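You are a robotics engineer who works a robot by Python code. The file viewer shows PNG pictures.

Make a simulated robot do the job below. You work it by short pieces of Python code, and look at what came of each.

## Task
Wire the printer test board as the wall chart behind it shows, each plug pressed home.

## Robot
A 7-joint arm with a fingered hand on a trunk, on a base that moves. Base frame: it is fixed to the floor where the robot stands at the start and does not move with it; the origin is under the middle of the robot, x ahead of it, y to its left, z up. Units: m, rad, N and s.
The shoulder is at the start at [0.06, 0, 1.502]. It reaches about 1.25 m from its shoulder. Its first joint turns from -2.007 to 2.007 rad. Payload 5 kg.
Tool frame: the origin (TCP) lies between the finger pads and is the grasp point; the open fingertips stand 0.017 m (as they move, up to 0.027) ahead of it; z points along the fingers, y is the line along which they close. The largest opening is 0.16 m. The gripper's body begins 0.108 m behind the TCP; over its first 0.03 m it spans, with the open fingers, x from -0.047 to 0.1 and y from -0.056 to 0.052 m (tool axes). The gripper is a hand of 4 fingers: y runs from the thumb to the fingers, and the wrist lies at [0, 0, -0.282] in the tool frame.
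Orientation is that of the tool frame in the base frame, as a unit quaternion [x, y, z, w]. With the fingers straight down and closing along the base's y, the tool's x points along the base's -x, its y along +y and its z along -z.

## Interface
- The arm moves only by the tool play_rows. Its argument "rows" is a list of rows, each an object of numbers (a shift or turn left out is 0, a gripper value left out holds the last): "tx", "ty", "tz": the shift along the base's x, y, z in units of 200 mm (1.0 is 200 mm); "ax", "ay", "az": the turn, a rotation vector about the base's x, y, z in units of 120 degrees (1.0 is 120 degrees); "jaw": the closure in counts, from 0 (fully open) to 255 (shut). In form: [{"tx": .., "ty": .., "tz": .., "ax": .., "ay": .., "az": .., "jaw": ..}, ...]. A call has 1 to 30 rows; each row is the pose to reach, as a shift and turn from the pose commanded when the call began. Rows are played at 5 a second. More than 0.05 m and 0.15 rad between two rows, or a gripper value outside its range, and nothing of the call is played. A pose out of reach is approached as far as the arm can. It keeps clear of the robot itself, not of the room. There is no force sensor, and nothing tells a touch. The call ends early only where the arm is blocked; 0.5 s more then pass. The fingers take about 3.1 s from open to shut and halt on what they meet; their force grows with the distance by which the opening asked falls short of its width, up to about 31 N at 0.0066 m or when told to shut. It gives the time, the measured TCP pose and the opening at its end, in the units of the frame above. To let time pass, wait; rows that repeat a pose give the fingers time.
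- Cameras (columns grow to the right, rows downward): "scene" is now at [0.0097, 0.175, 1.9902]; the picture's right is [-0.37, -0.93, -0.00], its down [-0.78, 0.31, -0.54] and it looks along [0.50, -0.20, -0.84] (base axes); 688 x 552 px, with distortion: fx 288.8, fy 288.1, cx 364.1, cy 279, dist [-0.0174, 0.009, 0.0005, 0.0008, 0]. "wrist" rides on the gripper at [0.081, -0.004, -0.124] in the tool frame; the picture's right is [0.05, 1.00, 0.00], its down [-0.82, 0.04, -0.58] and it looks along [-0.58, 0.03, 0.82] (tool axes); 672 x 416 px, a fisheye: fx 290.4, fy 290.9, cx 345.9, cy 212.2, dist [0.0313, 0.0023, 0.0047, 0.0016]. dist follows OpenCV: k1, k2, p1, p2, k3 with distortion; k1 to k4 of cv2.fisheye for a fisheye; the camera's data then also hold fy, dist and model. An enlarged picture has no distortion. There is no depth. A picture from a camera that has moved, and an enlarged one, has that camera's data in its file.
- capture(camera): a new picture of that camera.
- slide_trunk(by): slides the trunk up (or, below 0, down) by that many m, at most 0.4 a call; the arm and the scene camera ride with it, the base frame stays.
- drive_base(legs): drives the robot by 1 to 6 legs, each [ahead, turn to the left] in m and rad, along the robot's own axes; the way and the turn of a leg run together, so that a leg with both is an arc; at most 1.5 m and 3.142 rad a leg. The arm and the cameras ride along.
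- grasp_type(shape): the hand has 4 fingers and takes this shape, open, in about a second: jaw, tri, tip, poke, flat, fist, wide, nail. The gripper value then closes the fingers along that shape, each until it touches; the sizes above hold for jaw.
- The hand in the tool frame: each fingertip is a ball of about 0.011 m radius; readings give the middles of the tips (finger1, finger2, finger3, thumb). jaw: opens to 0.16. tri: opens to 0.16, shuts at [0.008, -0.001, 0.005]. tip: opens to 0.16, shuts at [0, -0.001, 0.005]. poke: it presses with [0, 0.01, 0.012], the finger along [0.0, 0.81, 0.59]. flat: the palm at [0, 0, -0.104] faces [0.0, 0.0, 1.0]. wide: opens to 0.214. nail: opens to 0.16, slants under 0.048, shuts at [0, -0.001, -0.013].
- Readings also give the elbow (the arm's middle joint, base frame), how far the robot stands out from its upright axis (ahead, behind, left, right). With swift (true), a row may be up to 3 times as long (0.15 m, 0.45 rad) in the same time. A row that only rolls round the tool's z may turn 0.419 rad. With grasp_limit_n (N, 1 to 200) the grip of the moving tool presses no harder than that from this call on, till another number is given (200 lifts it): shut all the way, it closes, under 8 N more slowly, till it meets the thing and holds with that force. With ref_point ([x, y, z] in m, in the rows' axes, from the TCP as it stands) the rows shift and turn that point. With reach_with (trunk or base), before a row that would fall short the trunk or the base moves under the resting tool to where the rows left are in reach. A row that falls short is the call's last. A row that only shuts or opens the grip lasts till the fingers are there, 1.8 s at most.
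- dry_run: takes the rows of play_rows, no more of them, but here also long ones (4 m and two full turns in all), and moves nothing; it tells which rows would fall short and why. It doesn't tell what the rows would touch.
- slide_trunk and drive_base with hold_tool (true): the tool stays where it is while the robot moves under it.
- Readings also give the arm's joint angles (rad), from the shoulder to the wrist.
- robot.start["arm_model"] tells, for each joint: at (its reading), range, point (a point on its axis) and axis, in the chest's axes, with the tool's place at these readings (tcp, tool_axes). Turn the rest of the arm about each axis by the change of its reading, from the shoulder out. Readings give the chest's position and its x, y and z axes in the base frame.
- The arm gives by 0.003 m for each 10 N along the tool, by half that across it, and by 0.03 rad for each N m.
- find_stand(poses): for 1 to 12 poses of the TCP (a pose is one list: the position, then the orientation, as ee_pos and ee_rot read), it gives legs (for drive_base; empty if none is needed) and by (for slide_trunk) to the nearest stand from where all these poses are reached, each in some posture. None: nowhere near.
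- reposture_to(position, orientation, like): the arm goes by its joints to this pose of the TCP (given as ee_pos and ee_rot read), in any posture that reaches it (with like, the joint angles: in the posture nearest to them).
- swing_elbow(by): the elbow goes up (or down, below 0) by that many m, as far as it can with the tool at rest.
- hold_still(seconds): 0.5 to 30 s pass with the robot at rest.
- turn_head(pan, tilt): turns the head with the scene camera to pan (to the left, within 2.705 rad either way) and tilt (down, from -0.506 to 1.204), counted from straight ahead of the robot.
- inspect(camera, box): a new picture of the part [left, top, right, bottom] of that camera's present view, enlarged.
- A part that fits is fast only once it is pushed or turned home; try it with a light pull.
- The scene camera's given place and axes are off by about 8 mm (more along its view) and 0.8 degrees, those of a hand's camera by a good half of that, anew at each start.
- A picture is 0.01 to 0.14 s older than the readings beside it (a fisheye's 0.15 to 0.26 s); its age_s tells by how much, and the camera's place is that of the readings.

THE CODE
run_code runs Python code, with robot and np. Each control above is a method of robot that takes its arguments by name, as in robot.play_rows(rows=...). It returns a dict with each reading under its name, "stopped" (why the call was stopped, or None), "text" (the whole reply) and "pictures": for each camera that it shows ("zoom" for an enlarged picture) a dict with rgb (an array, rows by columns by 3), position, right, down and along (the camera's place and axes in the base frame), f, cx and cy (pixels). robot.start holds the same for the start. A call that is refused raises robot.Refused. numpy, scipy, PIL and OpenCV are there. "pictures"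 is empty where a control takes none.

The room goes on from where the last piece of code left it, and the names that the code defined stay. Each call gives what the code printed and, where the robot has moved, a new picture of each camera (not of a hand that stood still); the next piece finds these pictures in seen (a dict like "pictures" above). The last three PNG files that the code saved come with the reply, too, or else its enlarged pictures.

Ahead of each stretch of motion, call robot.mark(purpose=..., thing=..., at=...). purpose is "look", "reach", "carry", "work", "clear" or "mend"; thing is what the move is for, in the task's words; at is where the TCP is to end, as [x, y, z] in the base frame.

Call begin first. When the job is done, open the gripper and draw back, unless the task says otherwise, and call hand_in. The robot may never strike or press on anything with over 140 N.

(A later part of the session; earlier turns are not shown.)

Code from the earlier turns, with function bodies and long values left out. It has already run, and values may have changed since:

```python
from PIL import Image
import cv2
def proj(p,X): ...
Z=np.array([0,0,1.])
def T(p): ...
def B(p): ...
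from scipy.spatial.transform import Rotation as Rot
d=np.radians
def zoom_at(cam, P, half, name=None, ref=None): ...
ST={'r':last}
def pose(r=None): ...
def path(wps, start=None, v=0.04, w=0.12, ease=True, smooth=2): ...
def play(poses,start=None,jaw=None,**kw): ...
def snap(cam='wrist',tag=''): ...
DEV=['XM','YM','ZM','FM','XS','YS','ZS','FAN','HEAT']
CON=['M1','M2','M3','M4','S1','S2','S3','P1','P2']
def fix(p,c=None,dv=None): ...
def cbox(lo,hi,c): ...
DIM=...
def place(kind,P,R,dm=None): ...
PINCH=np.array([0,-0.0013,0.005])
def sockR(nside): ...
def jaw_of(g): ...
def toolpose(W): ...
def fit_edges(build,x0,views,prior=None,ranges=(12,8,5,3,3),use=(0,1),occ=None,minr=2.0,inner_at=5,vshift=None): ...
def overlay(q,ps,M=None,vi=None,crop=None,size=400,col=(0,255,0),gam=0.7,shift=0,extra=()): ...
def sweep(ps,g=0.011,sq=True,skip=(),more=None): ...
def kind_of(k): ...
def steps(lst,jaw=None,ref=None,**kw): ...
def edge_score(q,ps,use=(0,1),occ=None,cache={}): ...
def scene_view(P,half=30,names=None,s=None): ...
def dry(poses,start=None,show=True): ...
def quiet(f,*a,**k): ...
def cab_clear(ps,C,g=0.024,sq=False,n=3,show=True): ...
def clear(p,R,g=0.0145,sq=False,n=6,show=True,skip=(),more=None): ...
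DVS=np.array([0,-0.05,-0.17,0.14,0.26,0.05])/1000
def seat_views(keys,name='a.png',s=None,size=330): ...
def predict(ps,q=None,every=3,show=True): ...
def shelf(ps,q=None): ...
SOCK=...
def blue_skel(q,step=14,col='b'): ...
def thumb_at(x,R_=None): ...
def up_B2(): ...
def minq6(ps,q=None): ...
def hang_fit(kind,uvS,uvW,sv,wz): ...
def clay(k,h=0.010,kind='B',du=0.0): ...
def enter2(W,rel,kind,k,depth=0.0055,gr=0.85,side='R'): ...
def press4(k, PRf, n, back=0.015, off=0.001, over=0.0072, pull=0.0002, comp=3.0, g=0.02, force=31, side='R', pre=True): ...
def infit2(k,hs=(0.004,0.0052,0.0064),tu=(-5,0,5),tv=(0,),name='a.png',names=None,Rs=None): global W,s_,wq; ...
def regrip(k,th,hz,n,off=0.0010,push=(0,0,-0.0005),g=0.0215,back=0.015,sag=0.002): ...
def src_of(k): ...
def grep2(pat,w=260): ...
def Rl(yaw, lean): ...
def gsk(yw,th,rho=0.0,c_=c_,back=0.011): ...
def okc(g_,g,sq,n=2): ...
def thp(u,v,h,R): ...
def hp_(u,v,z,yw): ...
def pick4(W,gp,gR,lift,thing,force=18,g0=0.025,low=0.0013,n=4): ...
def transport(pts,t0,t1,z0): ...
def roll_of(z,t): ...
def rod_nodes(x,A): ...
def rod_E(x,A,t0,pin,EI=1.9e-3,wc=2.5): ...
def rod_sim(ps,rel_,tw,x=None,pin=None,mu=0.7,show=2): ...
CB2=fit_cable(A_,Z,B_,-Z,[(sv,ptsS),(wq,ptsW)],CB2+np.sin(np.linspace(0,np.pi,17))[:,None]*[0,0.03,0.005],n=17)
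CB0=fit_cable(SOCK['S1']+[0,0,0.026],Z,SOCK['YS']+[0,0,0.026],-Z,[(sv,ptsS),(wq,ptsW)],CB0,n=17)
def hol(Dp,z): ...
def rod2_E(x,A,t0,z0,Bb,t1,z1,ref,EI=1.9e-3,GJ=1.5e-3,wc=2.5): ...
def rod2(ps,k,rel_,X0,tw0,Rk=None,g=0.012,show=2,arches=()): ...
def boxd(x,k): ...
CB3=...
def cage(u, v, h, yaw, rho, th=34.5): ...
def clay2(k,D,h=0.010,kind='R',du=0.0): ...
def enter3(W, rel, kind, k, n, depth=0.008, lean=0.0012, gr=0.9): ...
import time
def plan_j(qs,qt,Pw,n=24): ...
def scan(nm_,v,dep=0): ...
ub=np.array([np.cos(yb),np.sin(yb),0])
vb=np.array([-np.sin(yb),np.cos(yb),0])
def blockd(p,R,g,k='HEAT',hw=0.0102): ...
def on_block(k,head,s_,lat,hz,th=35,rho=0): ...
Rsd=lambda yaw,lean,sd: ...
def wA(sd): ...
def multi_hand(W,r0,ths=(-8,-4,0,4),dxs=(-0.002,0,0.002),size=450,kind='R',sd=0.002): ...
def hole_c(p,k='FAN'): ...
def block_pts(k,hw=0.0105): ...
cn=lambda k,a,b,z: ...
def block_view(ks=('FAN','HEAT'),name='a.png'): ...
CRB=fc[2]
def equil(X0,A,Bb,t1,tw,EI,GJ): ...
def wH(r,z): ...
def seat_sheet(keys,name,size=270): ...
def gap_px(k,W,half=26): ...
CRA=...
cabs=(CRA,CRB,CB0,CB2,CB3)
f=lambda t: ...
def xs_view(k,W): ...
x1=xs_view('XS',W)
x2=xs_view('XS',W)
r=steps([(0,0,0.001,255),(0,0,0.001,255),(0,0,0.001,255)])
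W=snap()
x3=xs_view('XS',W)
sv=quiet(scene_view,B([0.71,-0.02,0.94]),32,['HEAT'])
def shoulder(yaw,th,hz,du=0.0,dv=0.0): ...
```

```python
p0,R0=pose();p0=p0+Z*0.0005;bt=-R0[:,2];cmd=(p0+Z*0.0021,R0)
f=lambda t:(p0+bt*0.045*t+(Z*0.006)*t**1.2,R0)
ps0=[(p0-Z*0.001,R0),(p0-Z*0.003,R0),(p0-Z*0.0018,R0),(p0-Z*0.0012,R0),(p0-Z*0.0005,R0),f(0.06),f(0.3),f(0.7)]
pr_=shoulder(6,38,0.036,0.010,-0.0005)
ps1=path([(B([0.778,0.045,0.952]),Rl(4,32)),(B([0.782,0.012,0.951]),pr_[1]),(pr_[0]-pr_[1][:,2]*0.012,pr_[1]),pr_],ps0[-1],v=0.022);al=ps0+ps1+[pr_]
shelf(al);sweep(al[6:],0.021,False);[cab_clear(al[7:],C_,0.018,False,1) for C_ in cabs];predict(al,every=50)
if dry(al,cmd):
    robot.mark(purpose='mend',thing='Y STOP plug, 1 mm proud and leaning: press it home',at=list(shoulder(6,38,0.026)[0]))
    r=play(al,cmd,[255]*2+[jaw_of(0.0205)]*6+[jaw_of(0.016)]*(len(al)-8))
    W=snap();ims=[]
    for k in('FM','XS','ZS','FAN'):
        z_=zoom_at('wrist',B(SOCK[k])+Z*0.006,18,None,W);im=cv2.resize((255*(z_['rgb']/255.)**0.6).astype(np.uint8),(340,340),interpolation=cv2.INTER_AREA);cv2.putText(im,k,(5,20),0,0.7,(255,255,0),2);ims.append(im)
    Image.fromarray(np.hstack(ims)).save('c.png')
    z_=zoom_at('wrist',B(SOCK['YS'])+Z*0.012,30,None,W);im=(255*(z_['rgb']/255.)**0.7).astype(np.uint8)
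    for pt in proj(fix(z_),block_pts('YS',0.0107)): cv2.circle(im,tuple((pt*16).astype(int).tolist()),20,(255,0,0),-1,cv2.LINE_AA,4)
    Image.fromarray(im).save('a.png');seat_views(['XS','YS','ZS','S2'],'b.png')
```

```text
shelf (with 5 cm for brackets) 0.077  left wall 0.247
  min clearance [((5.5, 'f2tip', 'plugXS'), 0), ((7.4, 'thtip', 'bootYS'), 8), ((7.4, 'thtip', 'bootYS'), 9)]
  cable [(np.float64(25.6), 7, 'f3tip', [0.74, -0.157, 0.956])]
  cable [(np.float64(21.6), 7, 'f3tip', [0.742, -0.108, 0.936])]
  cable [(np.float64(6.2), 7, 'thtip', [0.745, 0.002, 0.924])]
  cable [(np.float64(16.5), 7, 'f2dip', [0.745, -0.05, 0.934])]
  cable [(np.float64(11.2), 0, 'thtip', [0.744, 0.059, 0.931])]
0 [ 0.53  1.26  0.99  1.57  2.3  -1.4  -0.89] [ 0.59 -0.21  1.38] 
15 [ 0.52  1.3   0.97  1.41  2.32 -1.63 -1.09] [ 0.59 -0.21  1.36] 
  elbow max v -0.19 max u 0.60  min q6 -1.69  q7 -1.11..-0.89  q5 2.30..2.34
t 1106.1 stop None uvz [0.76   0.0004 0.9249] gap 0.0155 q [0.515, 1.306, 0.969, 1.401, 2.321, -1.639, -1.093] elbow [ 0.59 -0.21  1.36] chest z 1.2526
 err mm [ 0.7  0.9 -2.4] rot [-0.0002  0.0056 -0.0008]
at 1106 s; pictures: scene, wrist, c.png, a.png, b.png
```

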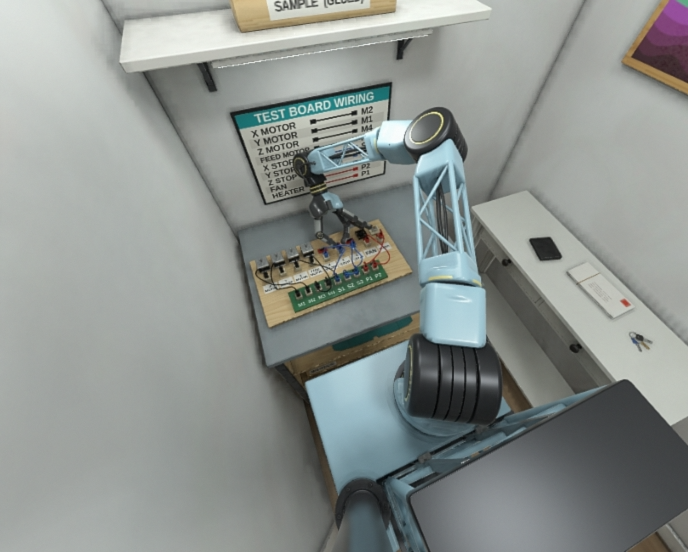

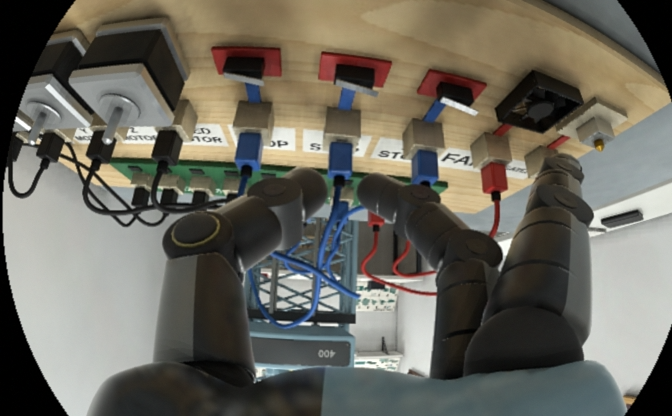

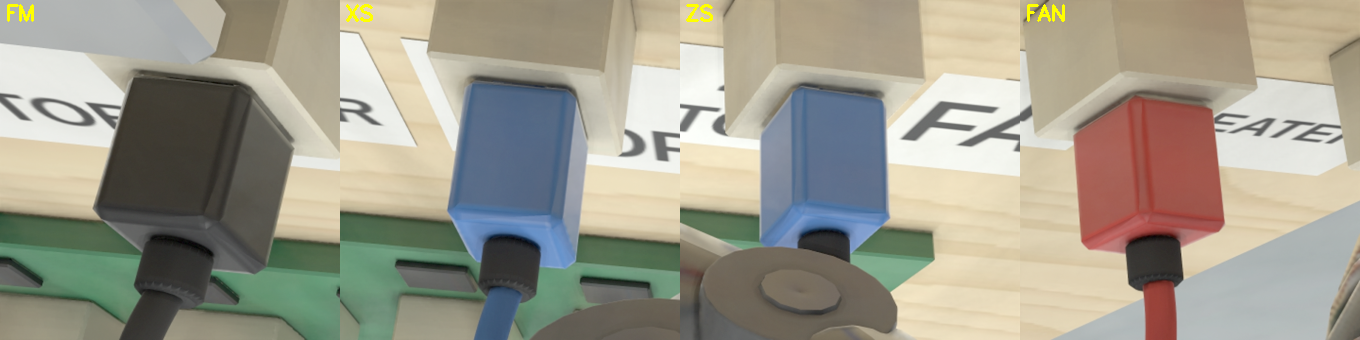

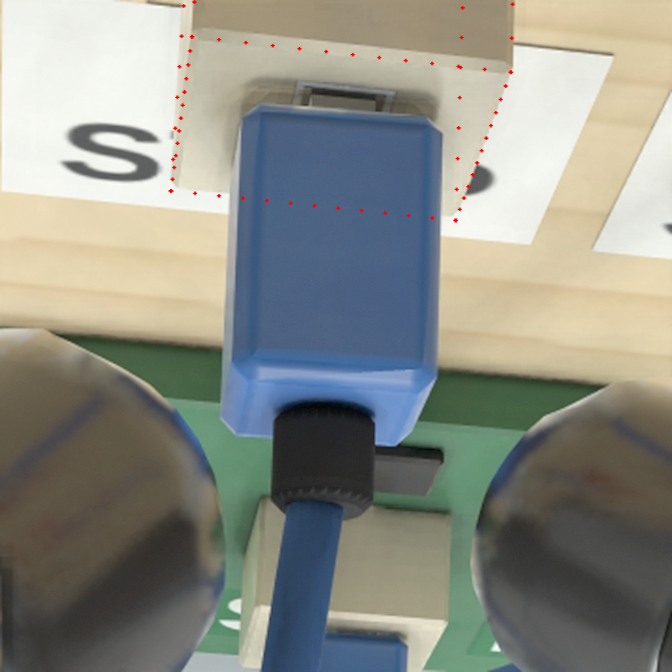

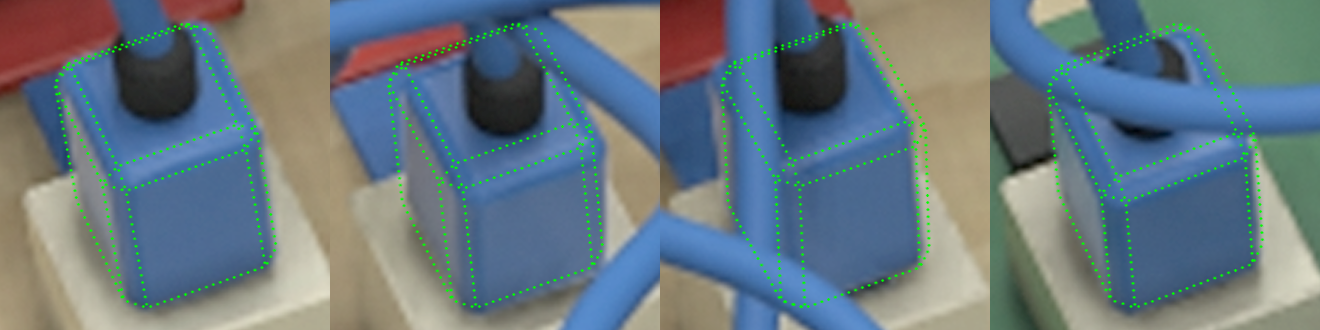

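```python
print(ST['r']['fingertips']);P,R=toolpose(W);print('pinch',np.round((T(P+R@PINCH)-SOCK['YS'])*1000,1))
for th in(38,43):
  for yaw in(6,10,14):
    for hz in(0.025,0.015):
        g_=shoulder(yaw,th,hz);o=clear(*g_,0.011,True,show=False,skip=('plugYS','bootYS','YS'))
        print(th,yaw,hz,o[:2],[(float(a[0]),a[2]) for a in(min(cab_clear([g_],C_,0.011,True,show=False)) for C_ in(CRB,CB2,CB3))],[(float(a[0]),a[2]) for a in(min(cab_clear([g_],C_,0.011,False,show=False)) for C_ in(CRB,))])
```

```text
[[0.0299, 0.1188, -0.0096], [0.0, 0.0184, 0.0066], [-0.0292, 0.1216, -0.0128], [-0.0003, -0.02, 0.0043]]
pinch [11.1 -0.5 34.4]
38 6 0.025 [(5.0, 'f1tip', 'fan'), (10.3, 'f3tip', 'bootFAN')] [(0.5, 'f3tip'), (12.2, 'f2dip'), (8.4, 'thm')] [(9.8, 'f3tip')]
38 6 0.015 [(-5.0, 'f1tip', 'fan'), (4.3, 'f3tip', 'bootFAN')] [(2.9, 'f3d'), (13.8, 'f2dip'), (7.4, 'thm')] [(3.5, 'f3d')]
38 10 0.025 [(4.9, 'f1tip', 'fan'), (7.9, 'f3tip', 'bootFAN')] [(-2.0, 'f3tip'), (13.8, 'f2dip'), (6.0, 'thm')] [(13.8, 'f3tip')]
38 10 0.015 [(-5.1, 'f1tip', 'fan'), (0.8, 'f3tip', 'bootFAN')] [(0.9, 'f3tip'), (15.2, 'f2dip'), (3.8, 'thm')] [(8.8, 'f3d')]
38 14 0.025 [(5.3, 'f1tip', 'fan'), (7.7, 'f3tip', 'bootFAN')] [(-1.7, 'f3tip'), (15.6, 'f2dip'), (2.6, 'thm')] [(18.6, 'f3tip')]
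38 14 0.015 [(-4.1, 'f1tip', 'fan'), (0.3, 'f3tip', 'bootFAN')] [(-1.0, 'f3tip'), (16.8, 'f2dip'), (0.3, 'thpip')] [(14.2, 'f3tip')]
43 6 0.025 [(3.2, 'f1tip', 'fan'), (10.8, 'thdip', 'bootXS')] [(-0.6, 'f3tip'), (13.1, 'f2dip'), (9.4, 'thm')] [(11.3, 'f3tip')]
43 6 0.015 [(-6.2, 'f1tip', 'fan'), (4.3, 'f3tip', 'bootFAN')] [(2.7, 'f3d'), (14.6, 'f2dip'), (8.6, 'thm')] [(5.8, 'f3d')]
43 10 0.025 [(2.9, 'f1tip', 'fan'), (9.2, 'thdip', 'bootXS')] [(-2.0, 'f3tip'), (14.8, 'f2dip'), (6.8, 'thm')] [(15.6, 'f3tip')]
43 10 0.015 [(-7.1, 'f1tip', 'fan'), (1.9, 'f3tip', 'bootFAN')] [(-0.0, 'f3tip'), (16.2, 'f2dip'), (5.7, 'thm')] [(10.8, 'f3tip')]
43 14 0.025 [(3.2, 'f1tip', 'fan'), (7.9, 'thdip', 'bootXS')] [(-0.5, 'f3tip'), (16.7, 'f2dip'), (4.1, 'thm')] [(20.8, 'f3tip')]
43 14 0.015 [(-6.0, 'f1tip', 'fan'), (1.8, 'f3tip', 'bootFAN')] [(-0.8, 'f3tip'), (17.9, 'f2dip'), (2.1, 'thm')] [(16.3, 'f3tip')]
at 1106 s; pictures: none, as the robot has not moved
```

```python
pc=T(P+R@PINCH)-SOCK['YS'];j1,j2,j3=jaw_of(0.012),jaw_of(0.0065),jaw_of(0.017)
seq=[(4,33.5,j1),(0.3,32.5,j2),(0.0,30,j2),(0.3,27,j2),(0.9,23.5,j2),(1.5,20,j2),(1.7,18.3,j2),(1.7,18.3,j2),(1.5,21,j2),(1.5,21,j2)]
L=[(a/1000-pc[0],-0.0003-pc[1],z/1000-pc[2],j) for a,z,j in seq]
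r=steps(L,grasp_limit_n=24);print(r['fingertips'])
W=snap();y1=xs_view('YS',W);Image.fromarray(y1).save('a.png');seat_views(['YS','ZS','FAN'],'b.png')
```

```text
t 1108.6 stop None uvz [ 0.7513 -0.0004  0.9174] gap 0.0084 q [0.522, 1.307, 0.963, 1.428, 2.314, -1.621, -1.079] elbow [ 0.59 -0.21  1.36] chest z 1.2529
[[0.0305, 0.1092, -0.0035], [-0.001, 0.0089, 0.0037], [-0.0296, 0.1094, -0.0024], [0.0002, -0.0137, 0.002]]
pinch by reading [ 1.1 -1.5 26.1] block back edge px [346. 125.]
at 1109 s; pictures: scene, wrist, a.png, b.png
```

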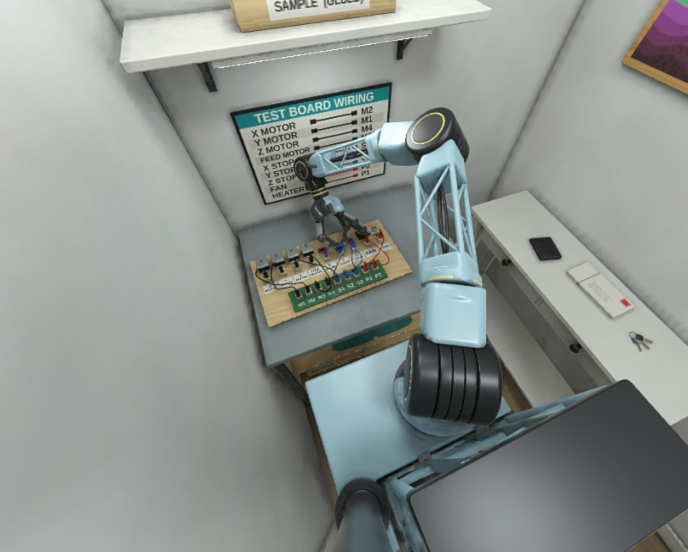

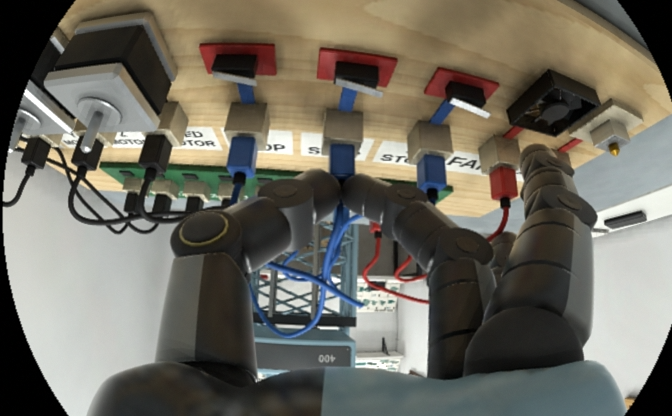

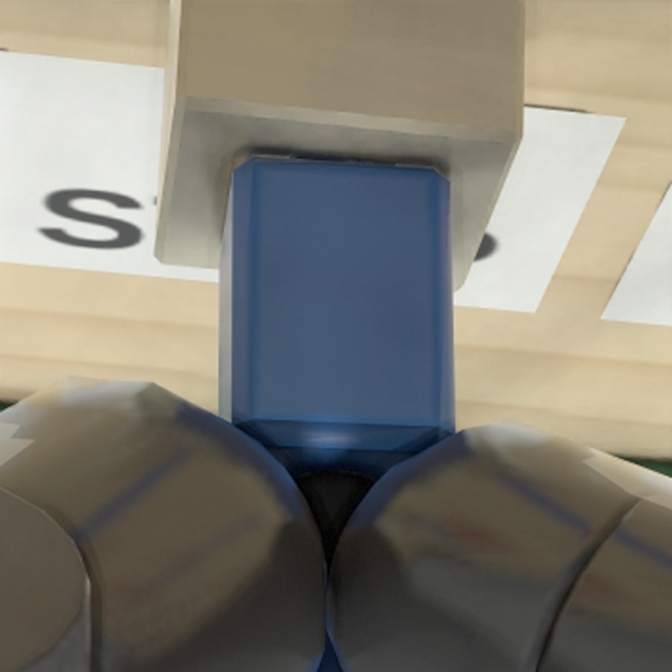

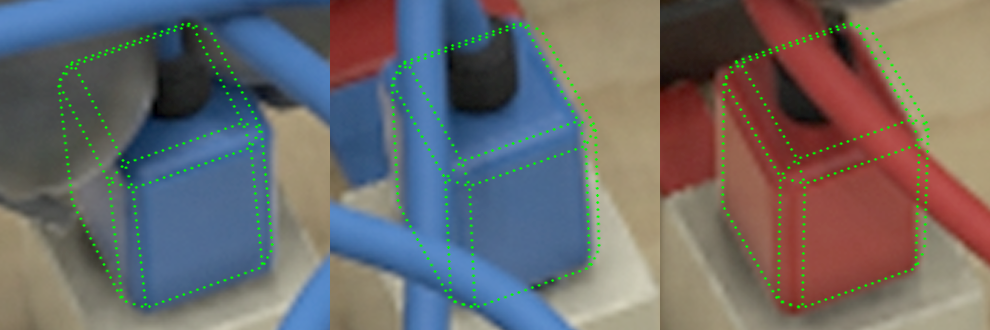

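```python
L=[(0,0.0008,-0.0015,j2),(0,0.0011,-0.0025,j2),(0,0.001,0.001,j2),(0,0.001,0.003,j3),(0.0003,0.001,0.0055,j3),(0.002,0.001,0.009,j3),(0.006,0.001,0.013,j3),(0.007,0.001,0.014,j3)]
r=steps(L);print(r['fingertips']);time.sleep(2)
W=snap();y2=xs_view('YS',W);Image.fromarray(np.hstack([y1,y2])).save('a.png');seat_views(['XS','YS','ZS','FAN'],'b.png')
ims=[]
for k in('FM','XS','ZS','FAN'):
    z_=zoom_at('wrist',B(SOCK[k])+Z*0.006,18,None,W);im=cv2.resize((255*(z_['rgb']/255.)**0.6).astype(np.uint8)[100:480,140:520],(340,340),interpolation=cv2.INTER_AREA);cv2.putText(im,k,(5,20),0,0.7,(255,255,0),2);ims.append(im)
Image.fromarray(np.hstack(ims)).save('c.png')
```

```text
t 1110.7 stop None uvz [0.7582 0.0006 0.9253] gap 0.0156 q [0.518, 1.304, 0.969, 1.412, 2.321, -1.635, -1.087] elbow [ 0.59 -0.21  1.36] chest z 1.2528
[[0.0295, 0.125, -0.0158], [-0.0002, 0.0193, 0.0067], [-0.0297, 0.1235, -0.0151], [0.0002, -0.0213, 0.0043]]
pinch by reading [ 7.9  0.  35.5] block back edge px [350. 135.]
at 1111 s; pictures: scene, wrist, a.png, b.png, c.png
```

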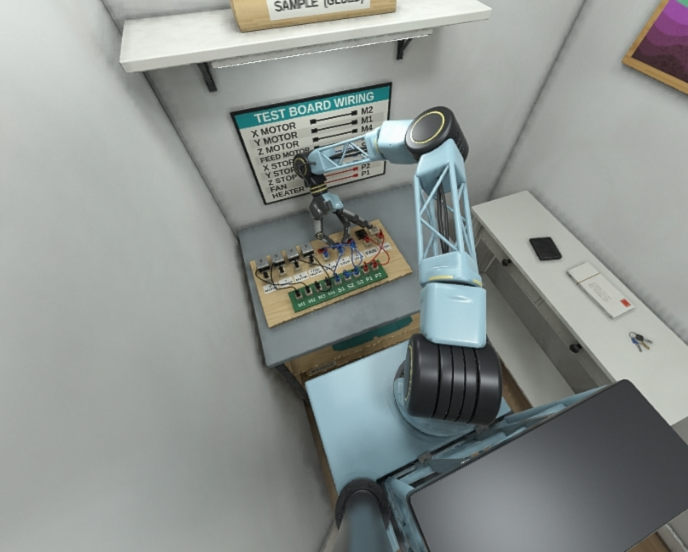

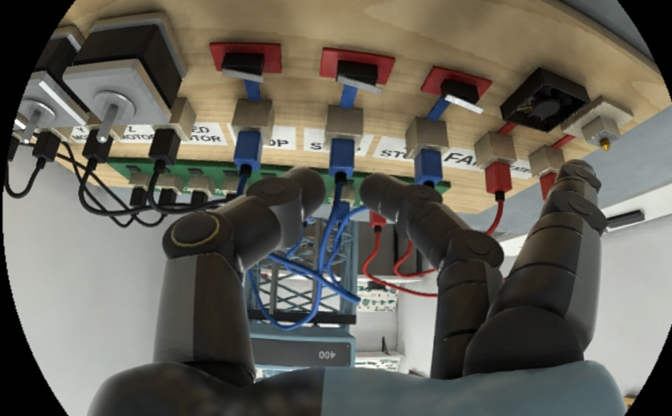

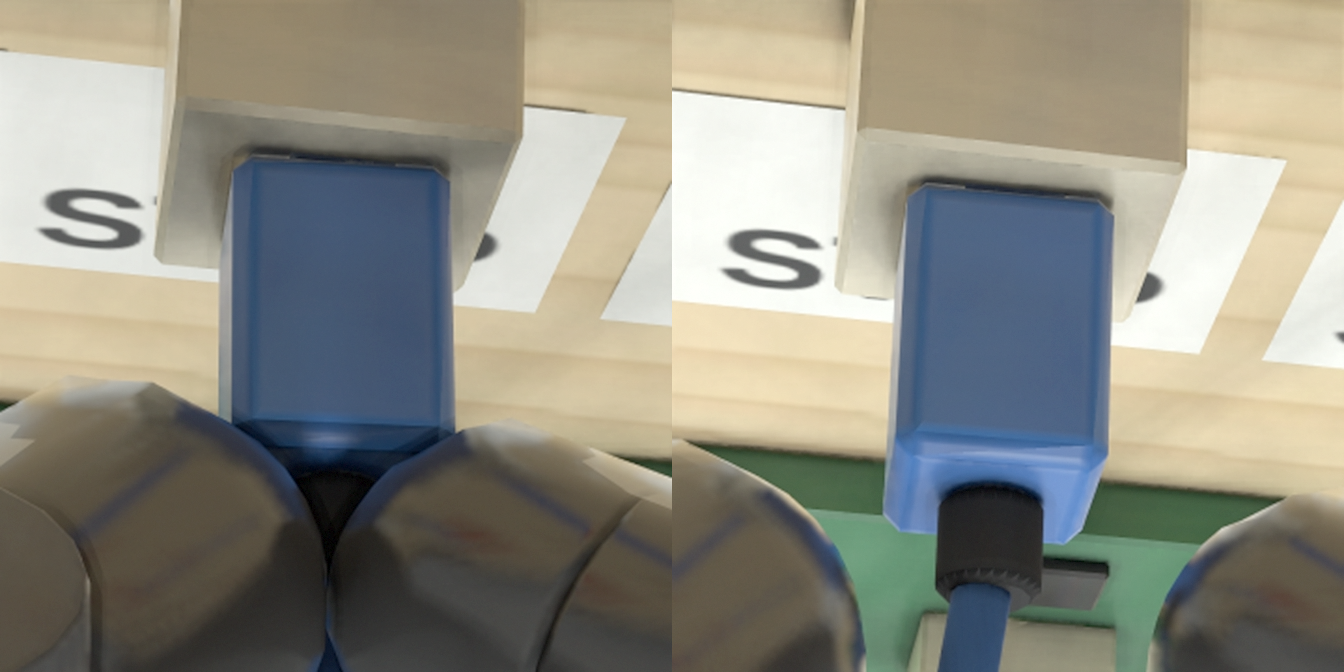

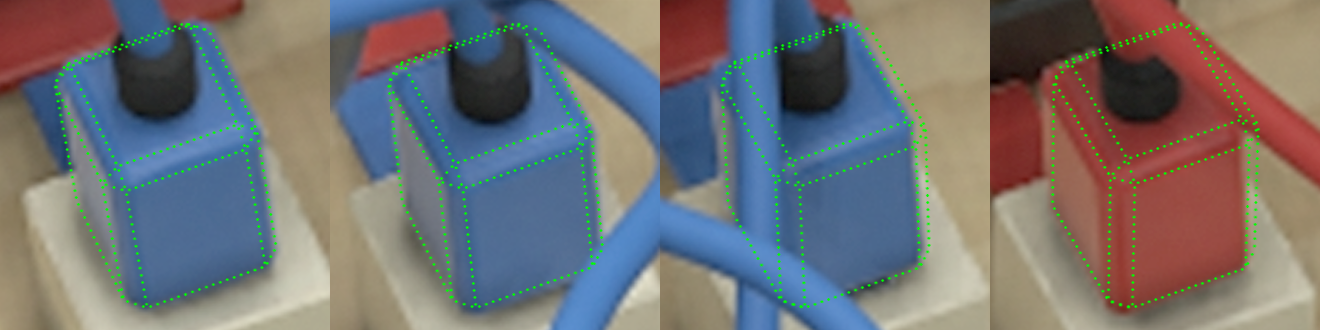

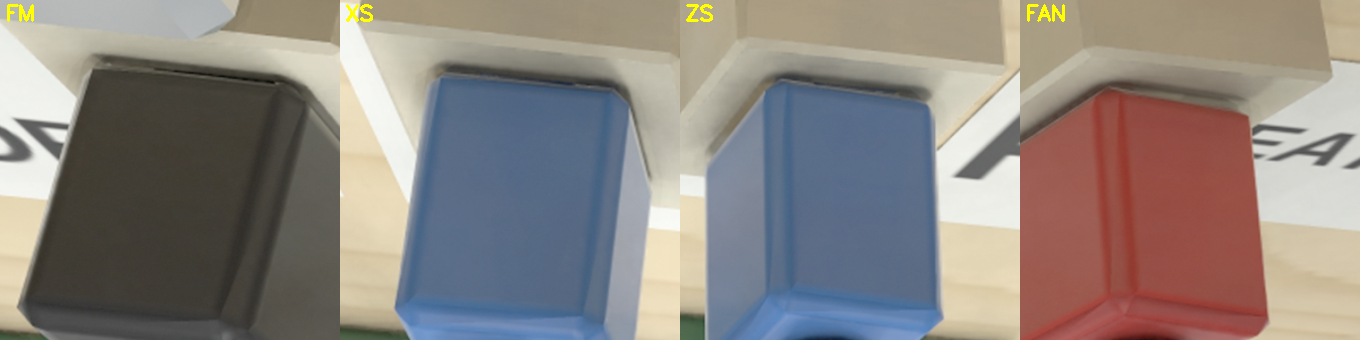

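```python
s=snap('scene');q=fix(s);a=zoom_at('scene',B([0.73,-0.10,0.925]),14,None,q);Image.fromarray(a['rgb']).save('a.png')
z_=zoom_at('wrist',B([0.735,-0.115,0.925]),50,None,W);Image.fromarray((255*(z_['rgb']/255.)**0.7).astype(np.uint8)).save('b.png')
z_=zoom_at('wrist',B(SOCK['FAN'])+Z*0.008,18,None,W);im=(255*(z_['rgb']/255.)**0.7).astype(np.uint8)
for pt in proj(fix(z_),block_pts('FAN',0.0107)): cv2.circle(im,tuple((pt*16).astype(int).tolist()),20,(0,0,255),-1,cv2.LINE_AA,4)
for pt in proj(fix(z_),place('R',B(SOCK['FAN']),sockR('R'))[0]): cv2.circle(im,tuple((pt*16).astype(int).tolist()),36,(0,255,0),-1,cv2.LINE_AA,4)
Image.fromarray(im).save('c.png')
```

```text
at 1111 s; pictures: a.png, b.png, c.png
```

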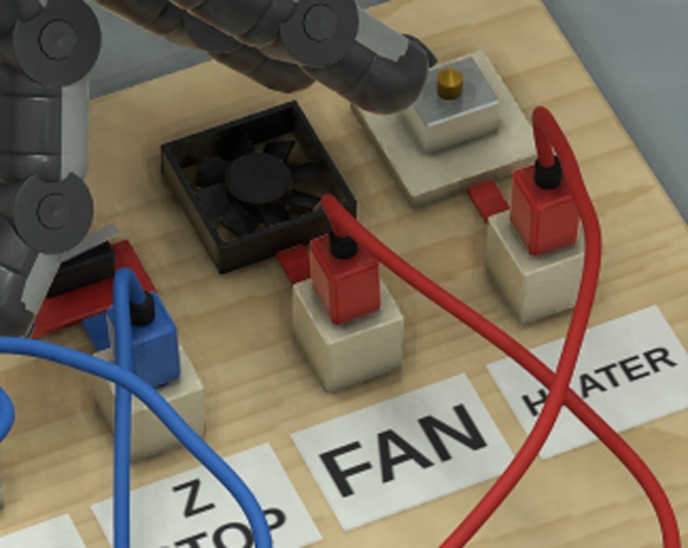

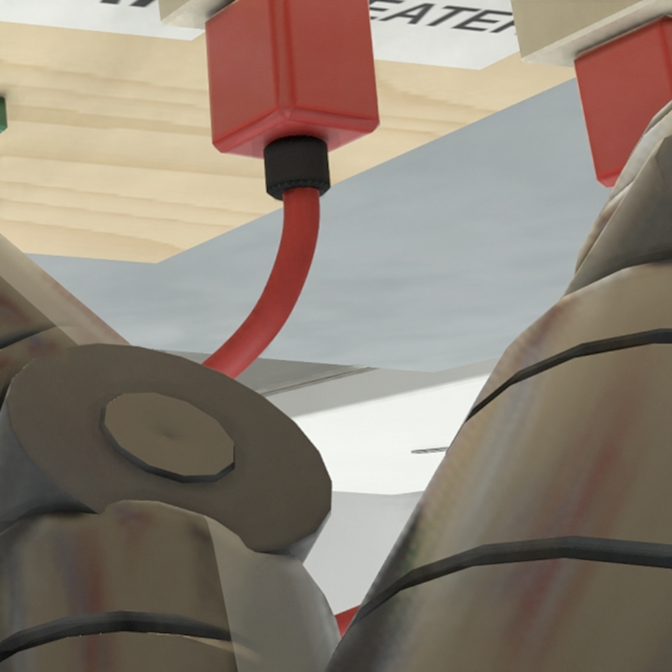

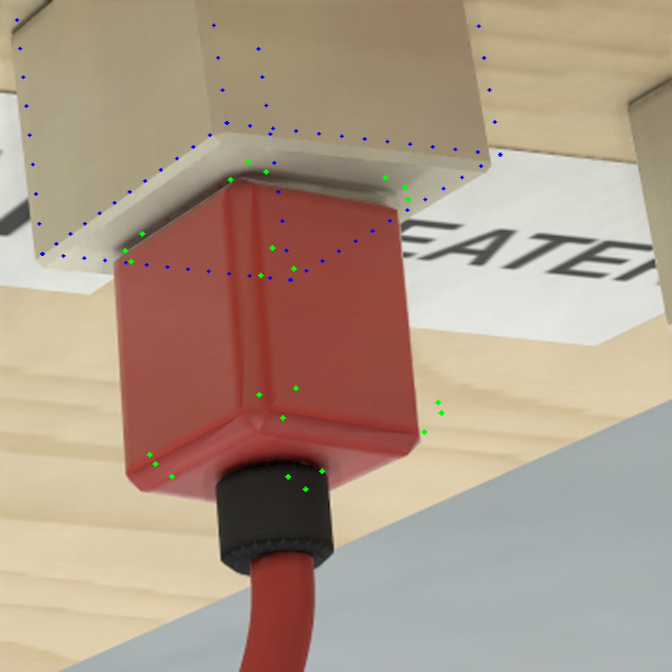

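```python
def strip(keys,W,size=330,crop=(120,520,130,530)):
    ims=[]
    for k in keys:
        z_=zoom_at('wrist',B(SOCK[k])+Z*0.008,18,None,W);im=cv2.resize((255*(z_['rgb']/255.)**0.6).astype(np.uint8)[crop[0]:crop[1],crop[2]:crop[3]],(size,size),interpolation=cv2.INTER_AREA);cv2.putText(im,k,(5,20),0,0.7,(255,255,0),2);ims.append(im)
    return np.hstack(ims)
ks4=('XS','YS','ZS','FAN');A1_=strip(ks4,W)
for i in range(2):
    time.sleep(3.5)
r=robot.hold_still(seconds=6)
A2_=strip(ks4,W);df=np.clip(128+3*(A2_.astype(int)-A1_.astype(int)),0,255).astype(np.uint8);Image.fromarray(np.vstack([A1_,A2_,df])).save('a.png');print(r['clock'])
```

```text
1116.7
at 1117 s; pictures: scene, wrist, a.png
```

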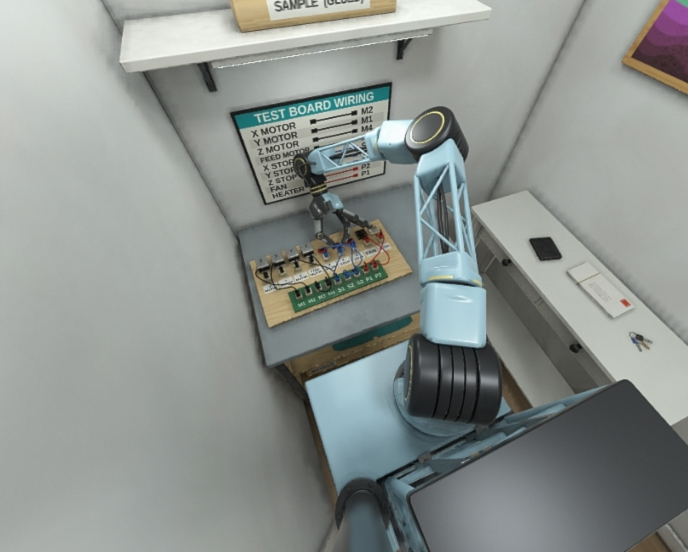

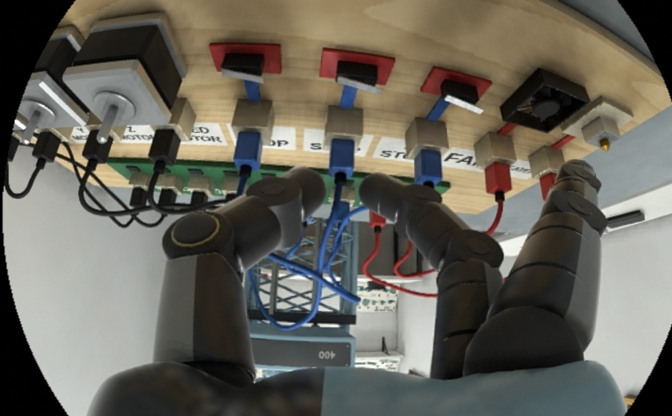

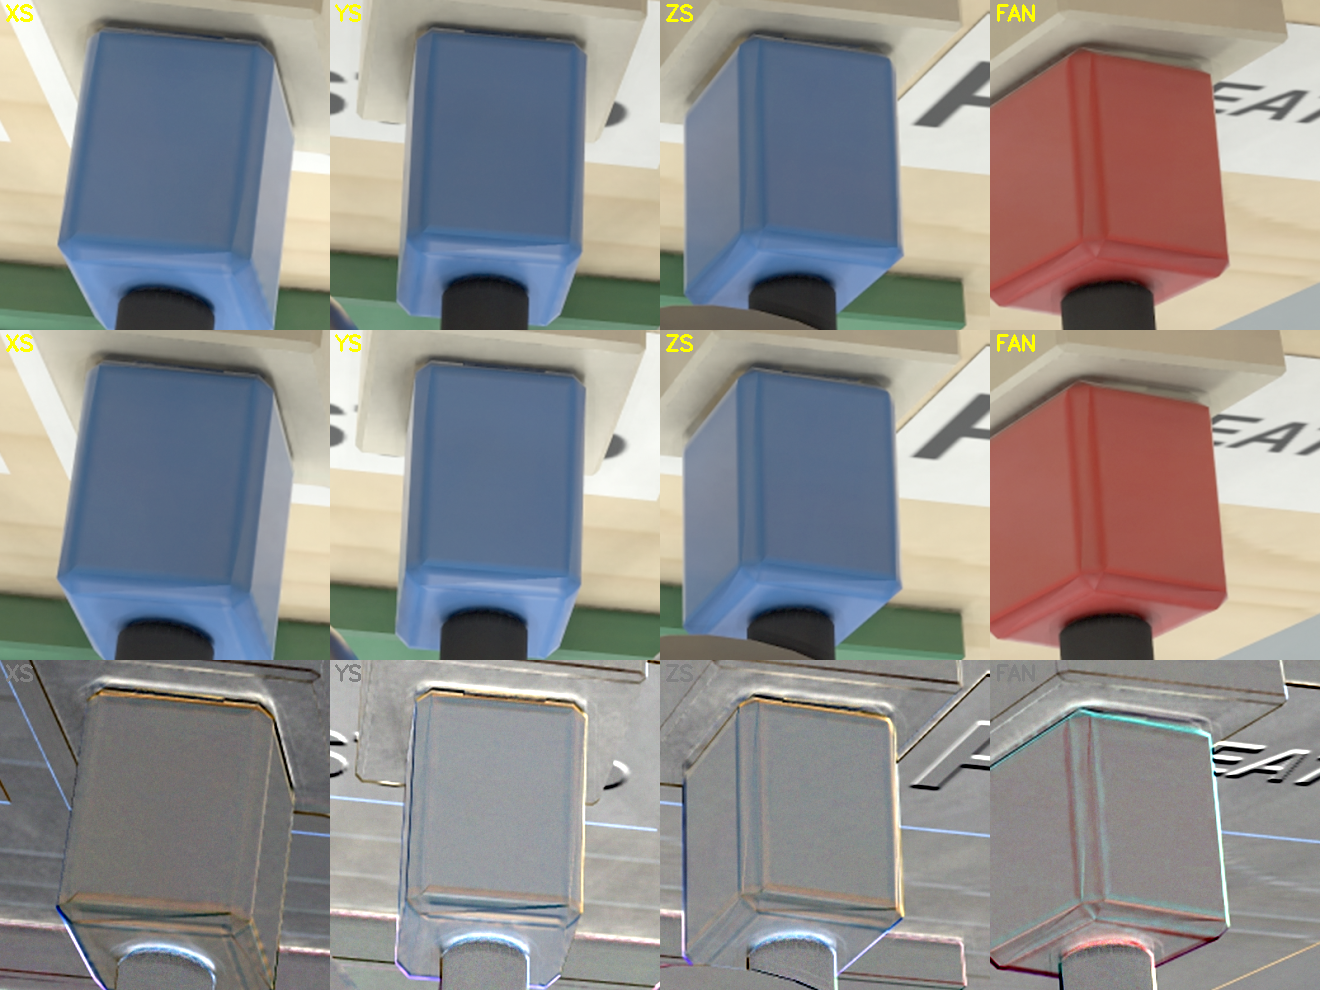

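```python
W=snap()
def sheet(keys,W,name,size=330,n=4,wmm=0.022):
    ims=[]
    for k in keys:
        c=B(SOCK[k])+Z*0.006;z_=zoom_at('wrist',c,14,None,W);q=fix(z_);uv=proj(q,c);h=int(q['f']*wmm/np.linalg.norm(c-q['position']))
        im=cv2.getRectSubPix((255*(z_['rgb']/255.)**0.6).astype(np.uint8),(2*h,2*h),(float(uv[0]),float(uv[1])));im=cv2.resize(im,(size,size),interpolation=cv2.INTER_CUBIC);cv2.putText(im,k,(5,20),0,0.7,(255,255,0),2);ims.append(im)
    while len(ims)%n: ims.append(np.zeros_like(ims[0]))
    Image.fromarray(np.vstack([np.hstack(ims[i:i+n]) for i in range(0,len(ims),n)])).save(name)
sheet(CON[:8],W,'a.png');sheet(['P2','XM','YM','ZM','FM','HEAT','FAN','ZS'],W,'b.png')
```

```text
at 1117 s; pictures: a.png, b.png
```

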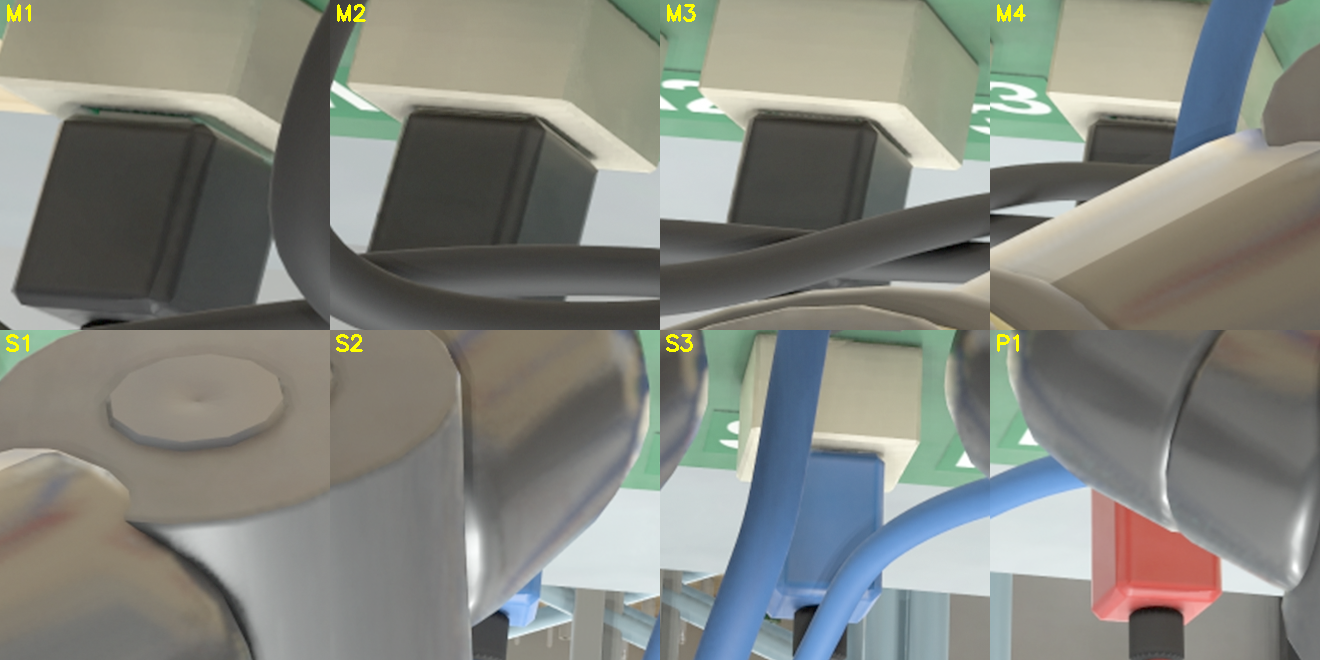

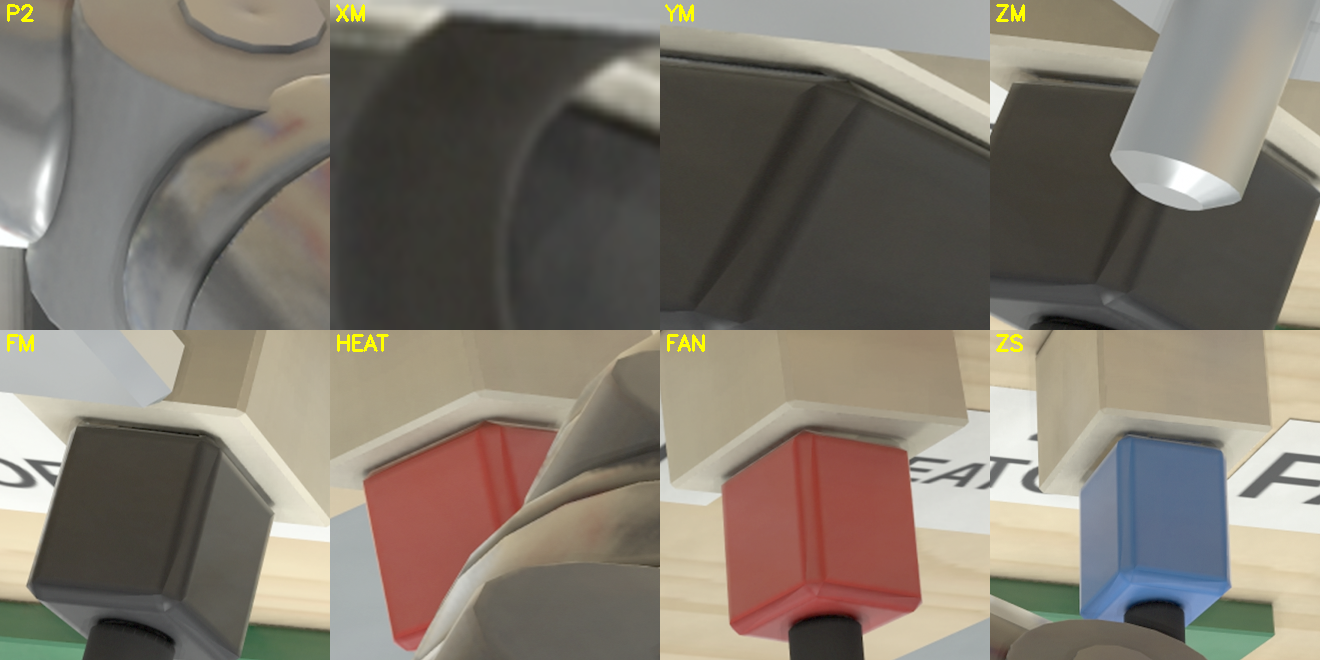

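```python
ims=[];ZZ={}
for k in('M1','M2','M3'):
    c=B(SOCK[k])+Z*0.004;z_=zoom_at('wrist',c,14,None,W);ZZ[k]=z_;q=fix(z_);uv=proj(q,c);h=int(q['f']*0.0165/np.linalg.norm(c-q['position']));sc=660/(2*h)
    im=cv2.resize(cv2.getRectSubPix((255*(z_['rgb']/255.)**0.6).astype(np.uint8),(2*h,2*h),(float(uv[0]),float(uv[1]))),(660,660),interpolation=cv2.INTER_CUBIC);tf=lambda p:(p-uv)*sc+329.5
    for pt in tf(proj(q,block_pts(k,0.0103))): cv2.circle(im,tuple((pt*16).astype(int).tolist()),24,(255,0,0),-1,cv2.LINE_AA,4)
    for pt in tf(proj(q,place('K',B(SOCK[k]),sockR('R'))[0])): cv2.circle(im,tuple((pt*16).astype(int).tolist()),36,(0,255,0),-1,cv2.LINE_AA,4)
    ims.append(im);print(k,'px/mm',660/33,'elev',np.degrees(np.arcsin((q['position']-c)[2]/np.linalg.norm(q['position']-c))))
Image.fromarray(np.hstack(ims[:2])).save('a.png');Image.fromarray(ims[2]).save('b.png');print(DIM['K'])
```

```text
M1 px/mm 20.0 elev 14.843134864470708
M2 px/mm 20.0 elev 15.699829459543455
M3 px/mm 20.0 elev 16.484084877375437
[0.0199 0.0148 0.0142 0.0118 0.0117 0.0081 0.0016 0.0007]
at 1117 s; pictures: a.png, b.png
```

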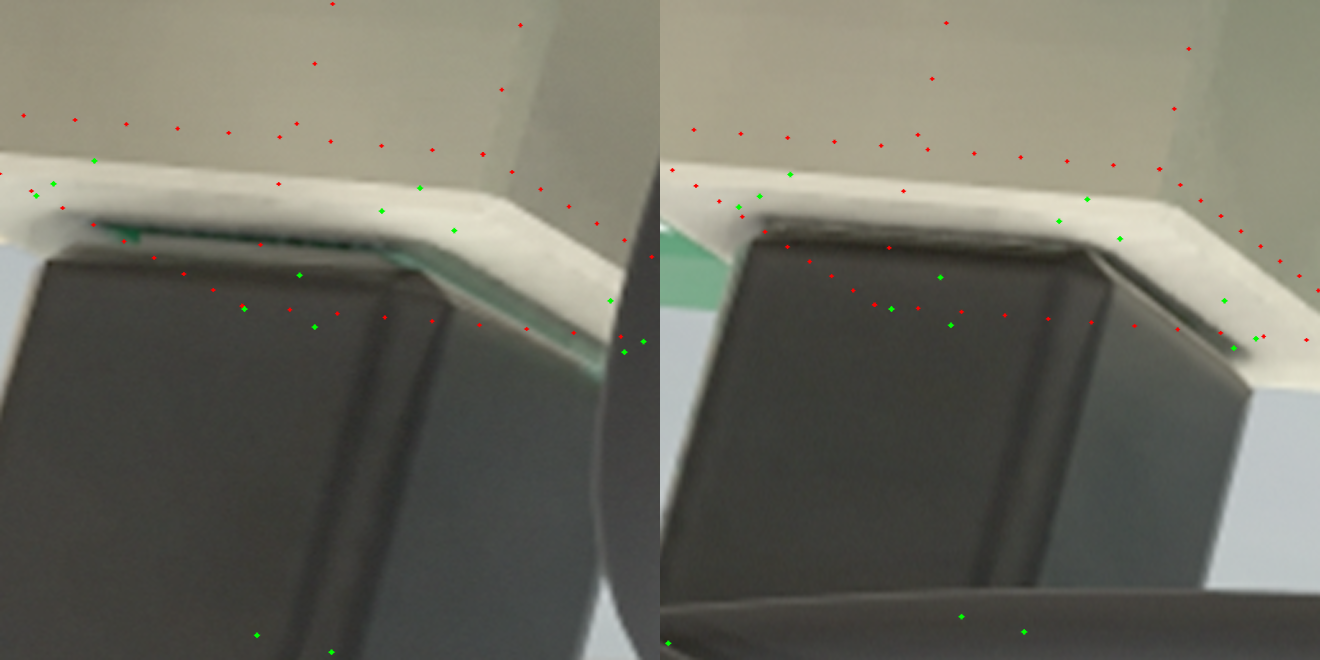

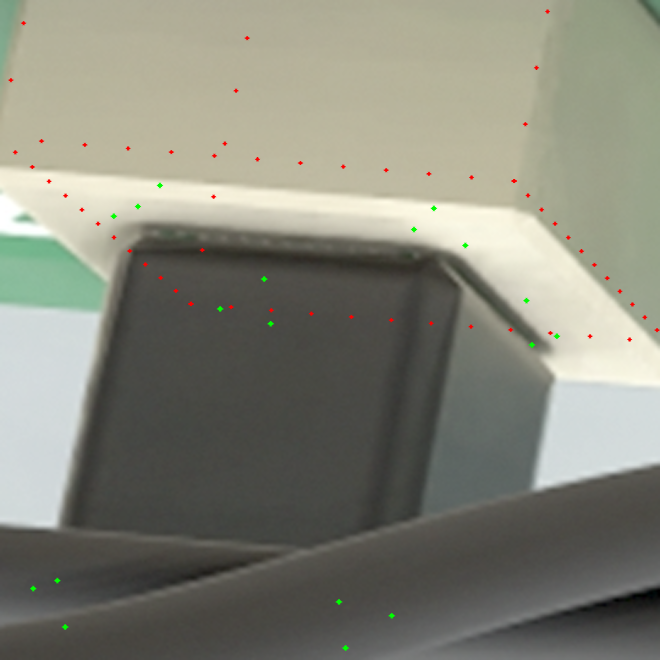

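```python
Rb=np.stack([B(ub),B(vb),Z],1)
def blk(k,hw=0.0108,ch_=0.0006): return B(SOCK[k])+cbox([-hw,-hw,-0.024],[hw,hw,0],ch_)@Rb.T
def local_fit(k,views,show=False):
    kd=kind_of(k);PR0=(B(SOCK[k]),sockR('R'));vs=[]
    for q in views:
        # shift each view so that the block's own edges fit
        pl=place(kd,*PR0);low=B(SOCK[k])-Z*0.026+cbox([-0.02,-0.02,-0.004],[0.02,0.02,0.0],0.001)@Rb.T
        bl=lambda x:[blk(k)+q['right']*x[0]+q['down']*x[1],pl[1]]
        x,sd,M,rms=fit_edges(bl,np.zeros(2),[q],prior=lambda x:x/0.002,ranges=(q.get('rg',8),6,4,3),use=(0,),occ=[B(SOCK[k])+(pl[0]-B(SOCK[k]))*1.12],inner_at=0)
        q2=dict(q);q2['position']=q['position']-q['right']*x[0]-q['down']*x[1];vs.append(q2)
    best=[]
    for h,tv in((0,0),(0.0008,0),(0.0006,-3),(0.0006,3)):
        P1_=(PR0[0]+Z*h,Rot.from_rotvec(B([0,d(tv),0])).as_matrix()@PR0[1]);bld=lambda x:(P1_[0]+x[:3],Rot.from_rotvec(x[3:]).as_matrix()@P1_[1])
        x,sd,M,rms=fit_edges(lambda x:place(kd,*bld(x)),np.zeros(6),vs,prior=lambda x:np.r_[x[:3]/[0.00006,0.00006,0.001],x[3:]/0.04],ranges=(7,5,4,3),use=(0,))
        PR=bld(x);best.append((sum(edge_score(a,place(kd,*PR),(0,),[]) for a in vs),PR))
    best.sort(key=lambda a:-a[0]);PR=best[0][1]
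    print(k,np.round((T(PR[0])-SOCK[k])*1000,2),np.round(np.degrees(T(Rot.from_matrix(PR[1]@sockR('R').T).as_rotvec())),1),[round((b[1][0][2]-SOCK[k][2])*1000,1) for b in best])
    return PR,vs
s=snap('scene');q=fix(s);ims=[]
for k in DEV+CON:
    v_=fix(zoom_at('scene',B(SOCK[k])+Z*0.004,9,None,q),None,DVS)
    try: PR,vs=local_fit(k,[v_])
    except Exception as e: print(k,'failed',e);continue
    im=overlay(vs[0],[place(kind_of(k),*PR)[0],blk(k)],size=225).copy();cv2.putText(im,k,(5,20),0,0.7,(255,255,0),2);ims.append(im)
while len(ims)%6: ims.append(np.zeros_like(ims[0]))
Image.fromarray(np.vstack([np.hstack(ims[i:i+6]) for i in range(0,len(ims),6)])).save('a.png')
```

```text
XM failed list index out of range
YM failed list index out of range
ZM failed list index out of range
FM failed list index out of range
XS failed list index out of range
YS failed list index out of range
ZS failed list index out of range
FAN failed list index out of range
HEAT failed list index out of range
M1 failed list index out of range
M2 failed list index out of range
M3 failed list index out of range
M4 failed list index out of range
S1 failed list index out of range
S2 failed list index out of range
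S3 failed list index out of range
P1 failed list index out of range
P2 failed list index out of range
Traceback (most recent call last):
  File "code753", line 26, in <module>
    Image.fromarray(np.vstack([np.hstack(ims[i:i+6]) for i in range(0,len(ims),6)])).save('a.png')
                    ~~~~~~~~~^^^^^^^^^^^^^^^^^^^^^^^^^^^^^^^^^^^^^^^^^^^^^^^^^^^^^^
ValueError: need at least one array to concatenate
at 1117 s; pictures: 4418_zoom.png, 4419_zoom.png, 4420_zoom.png
```

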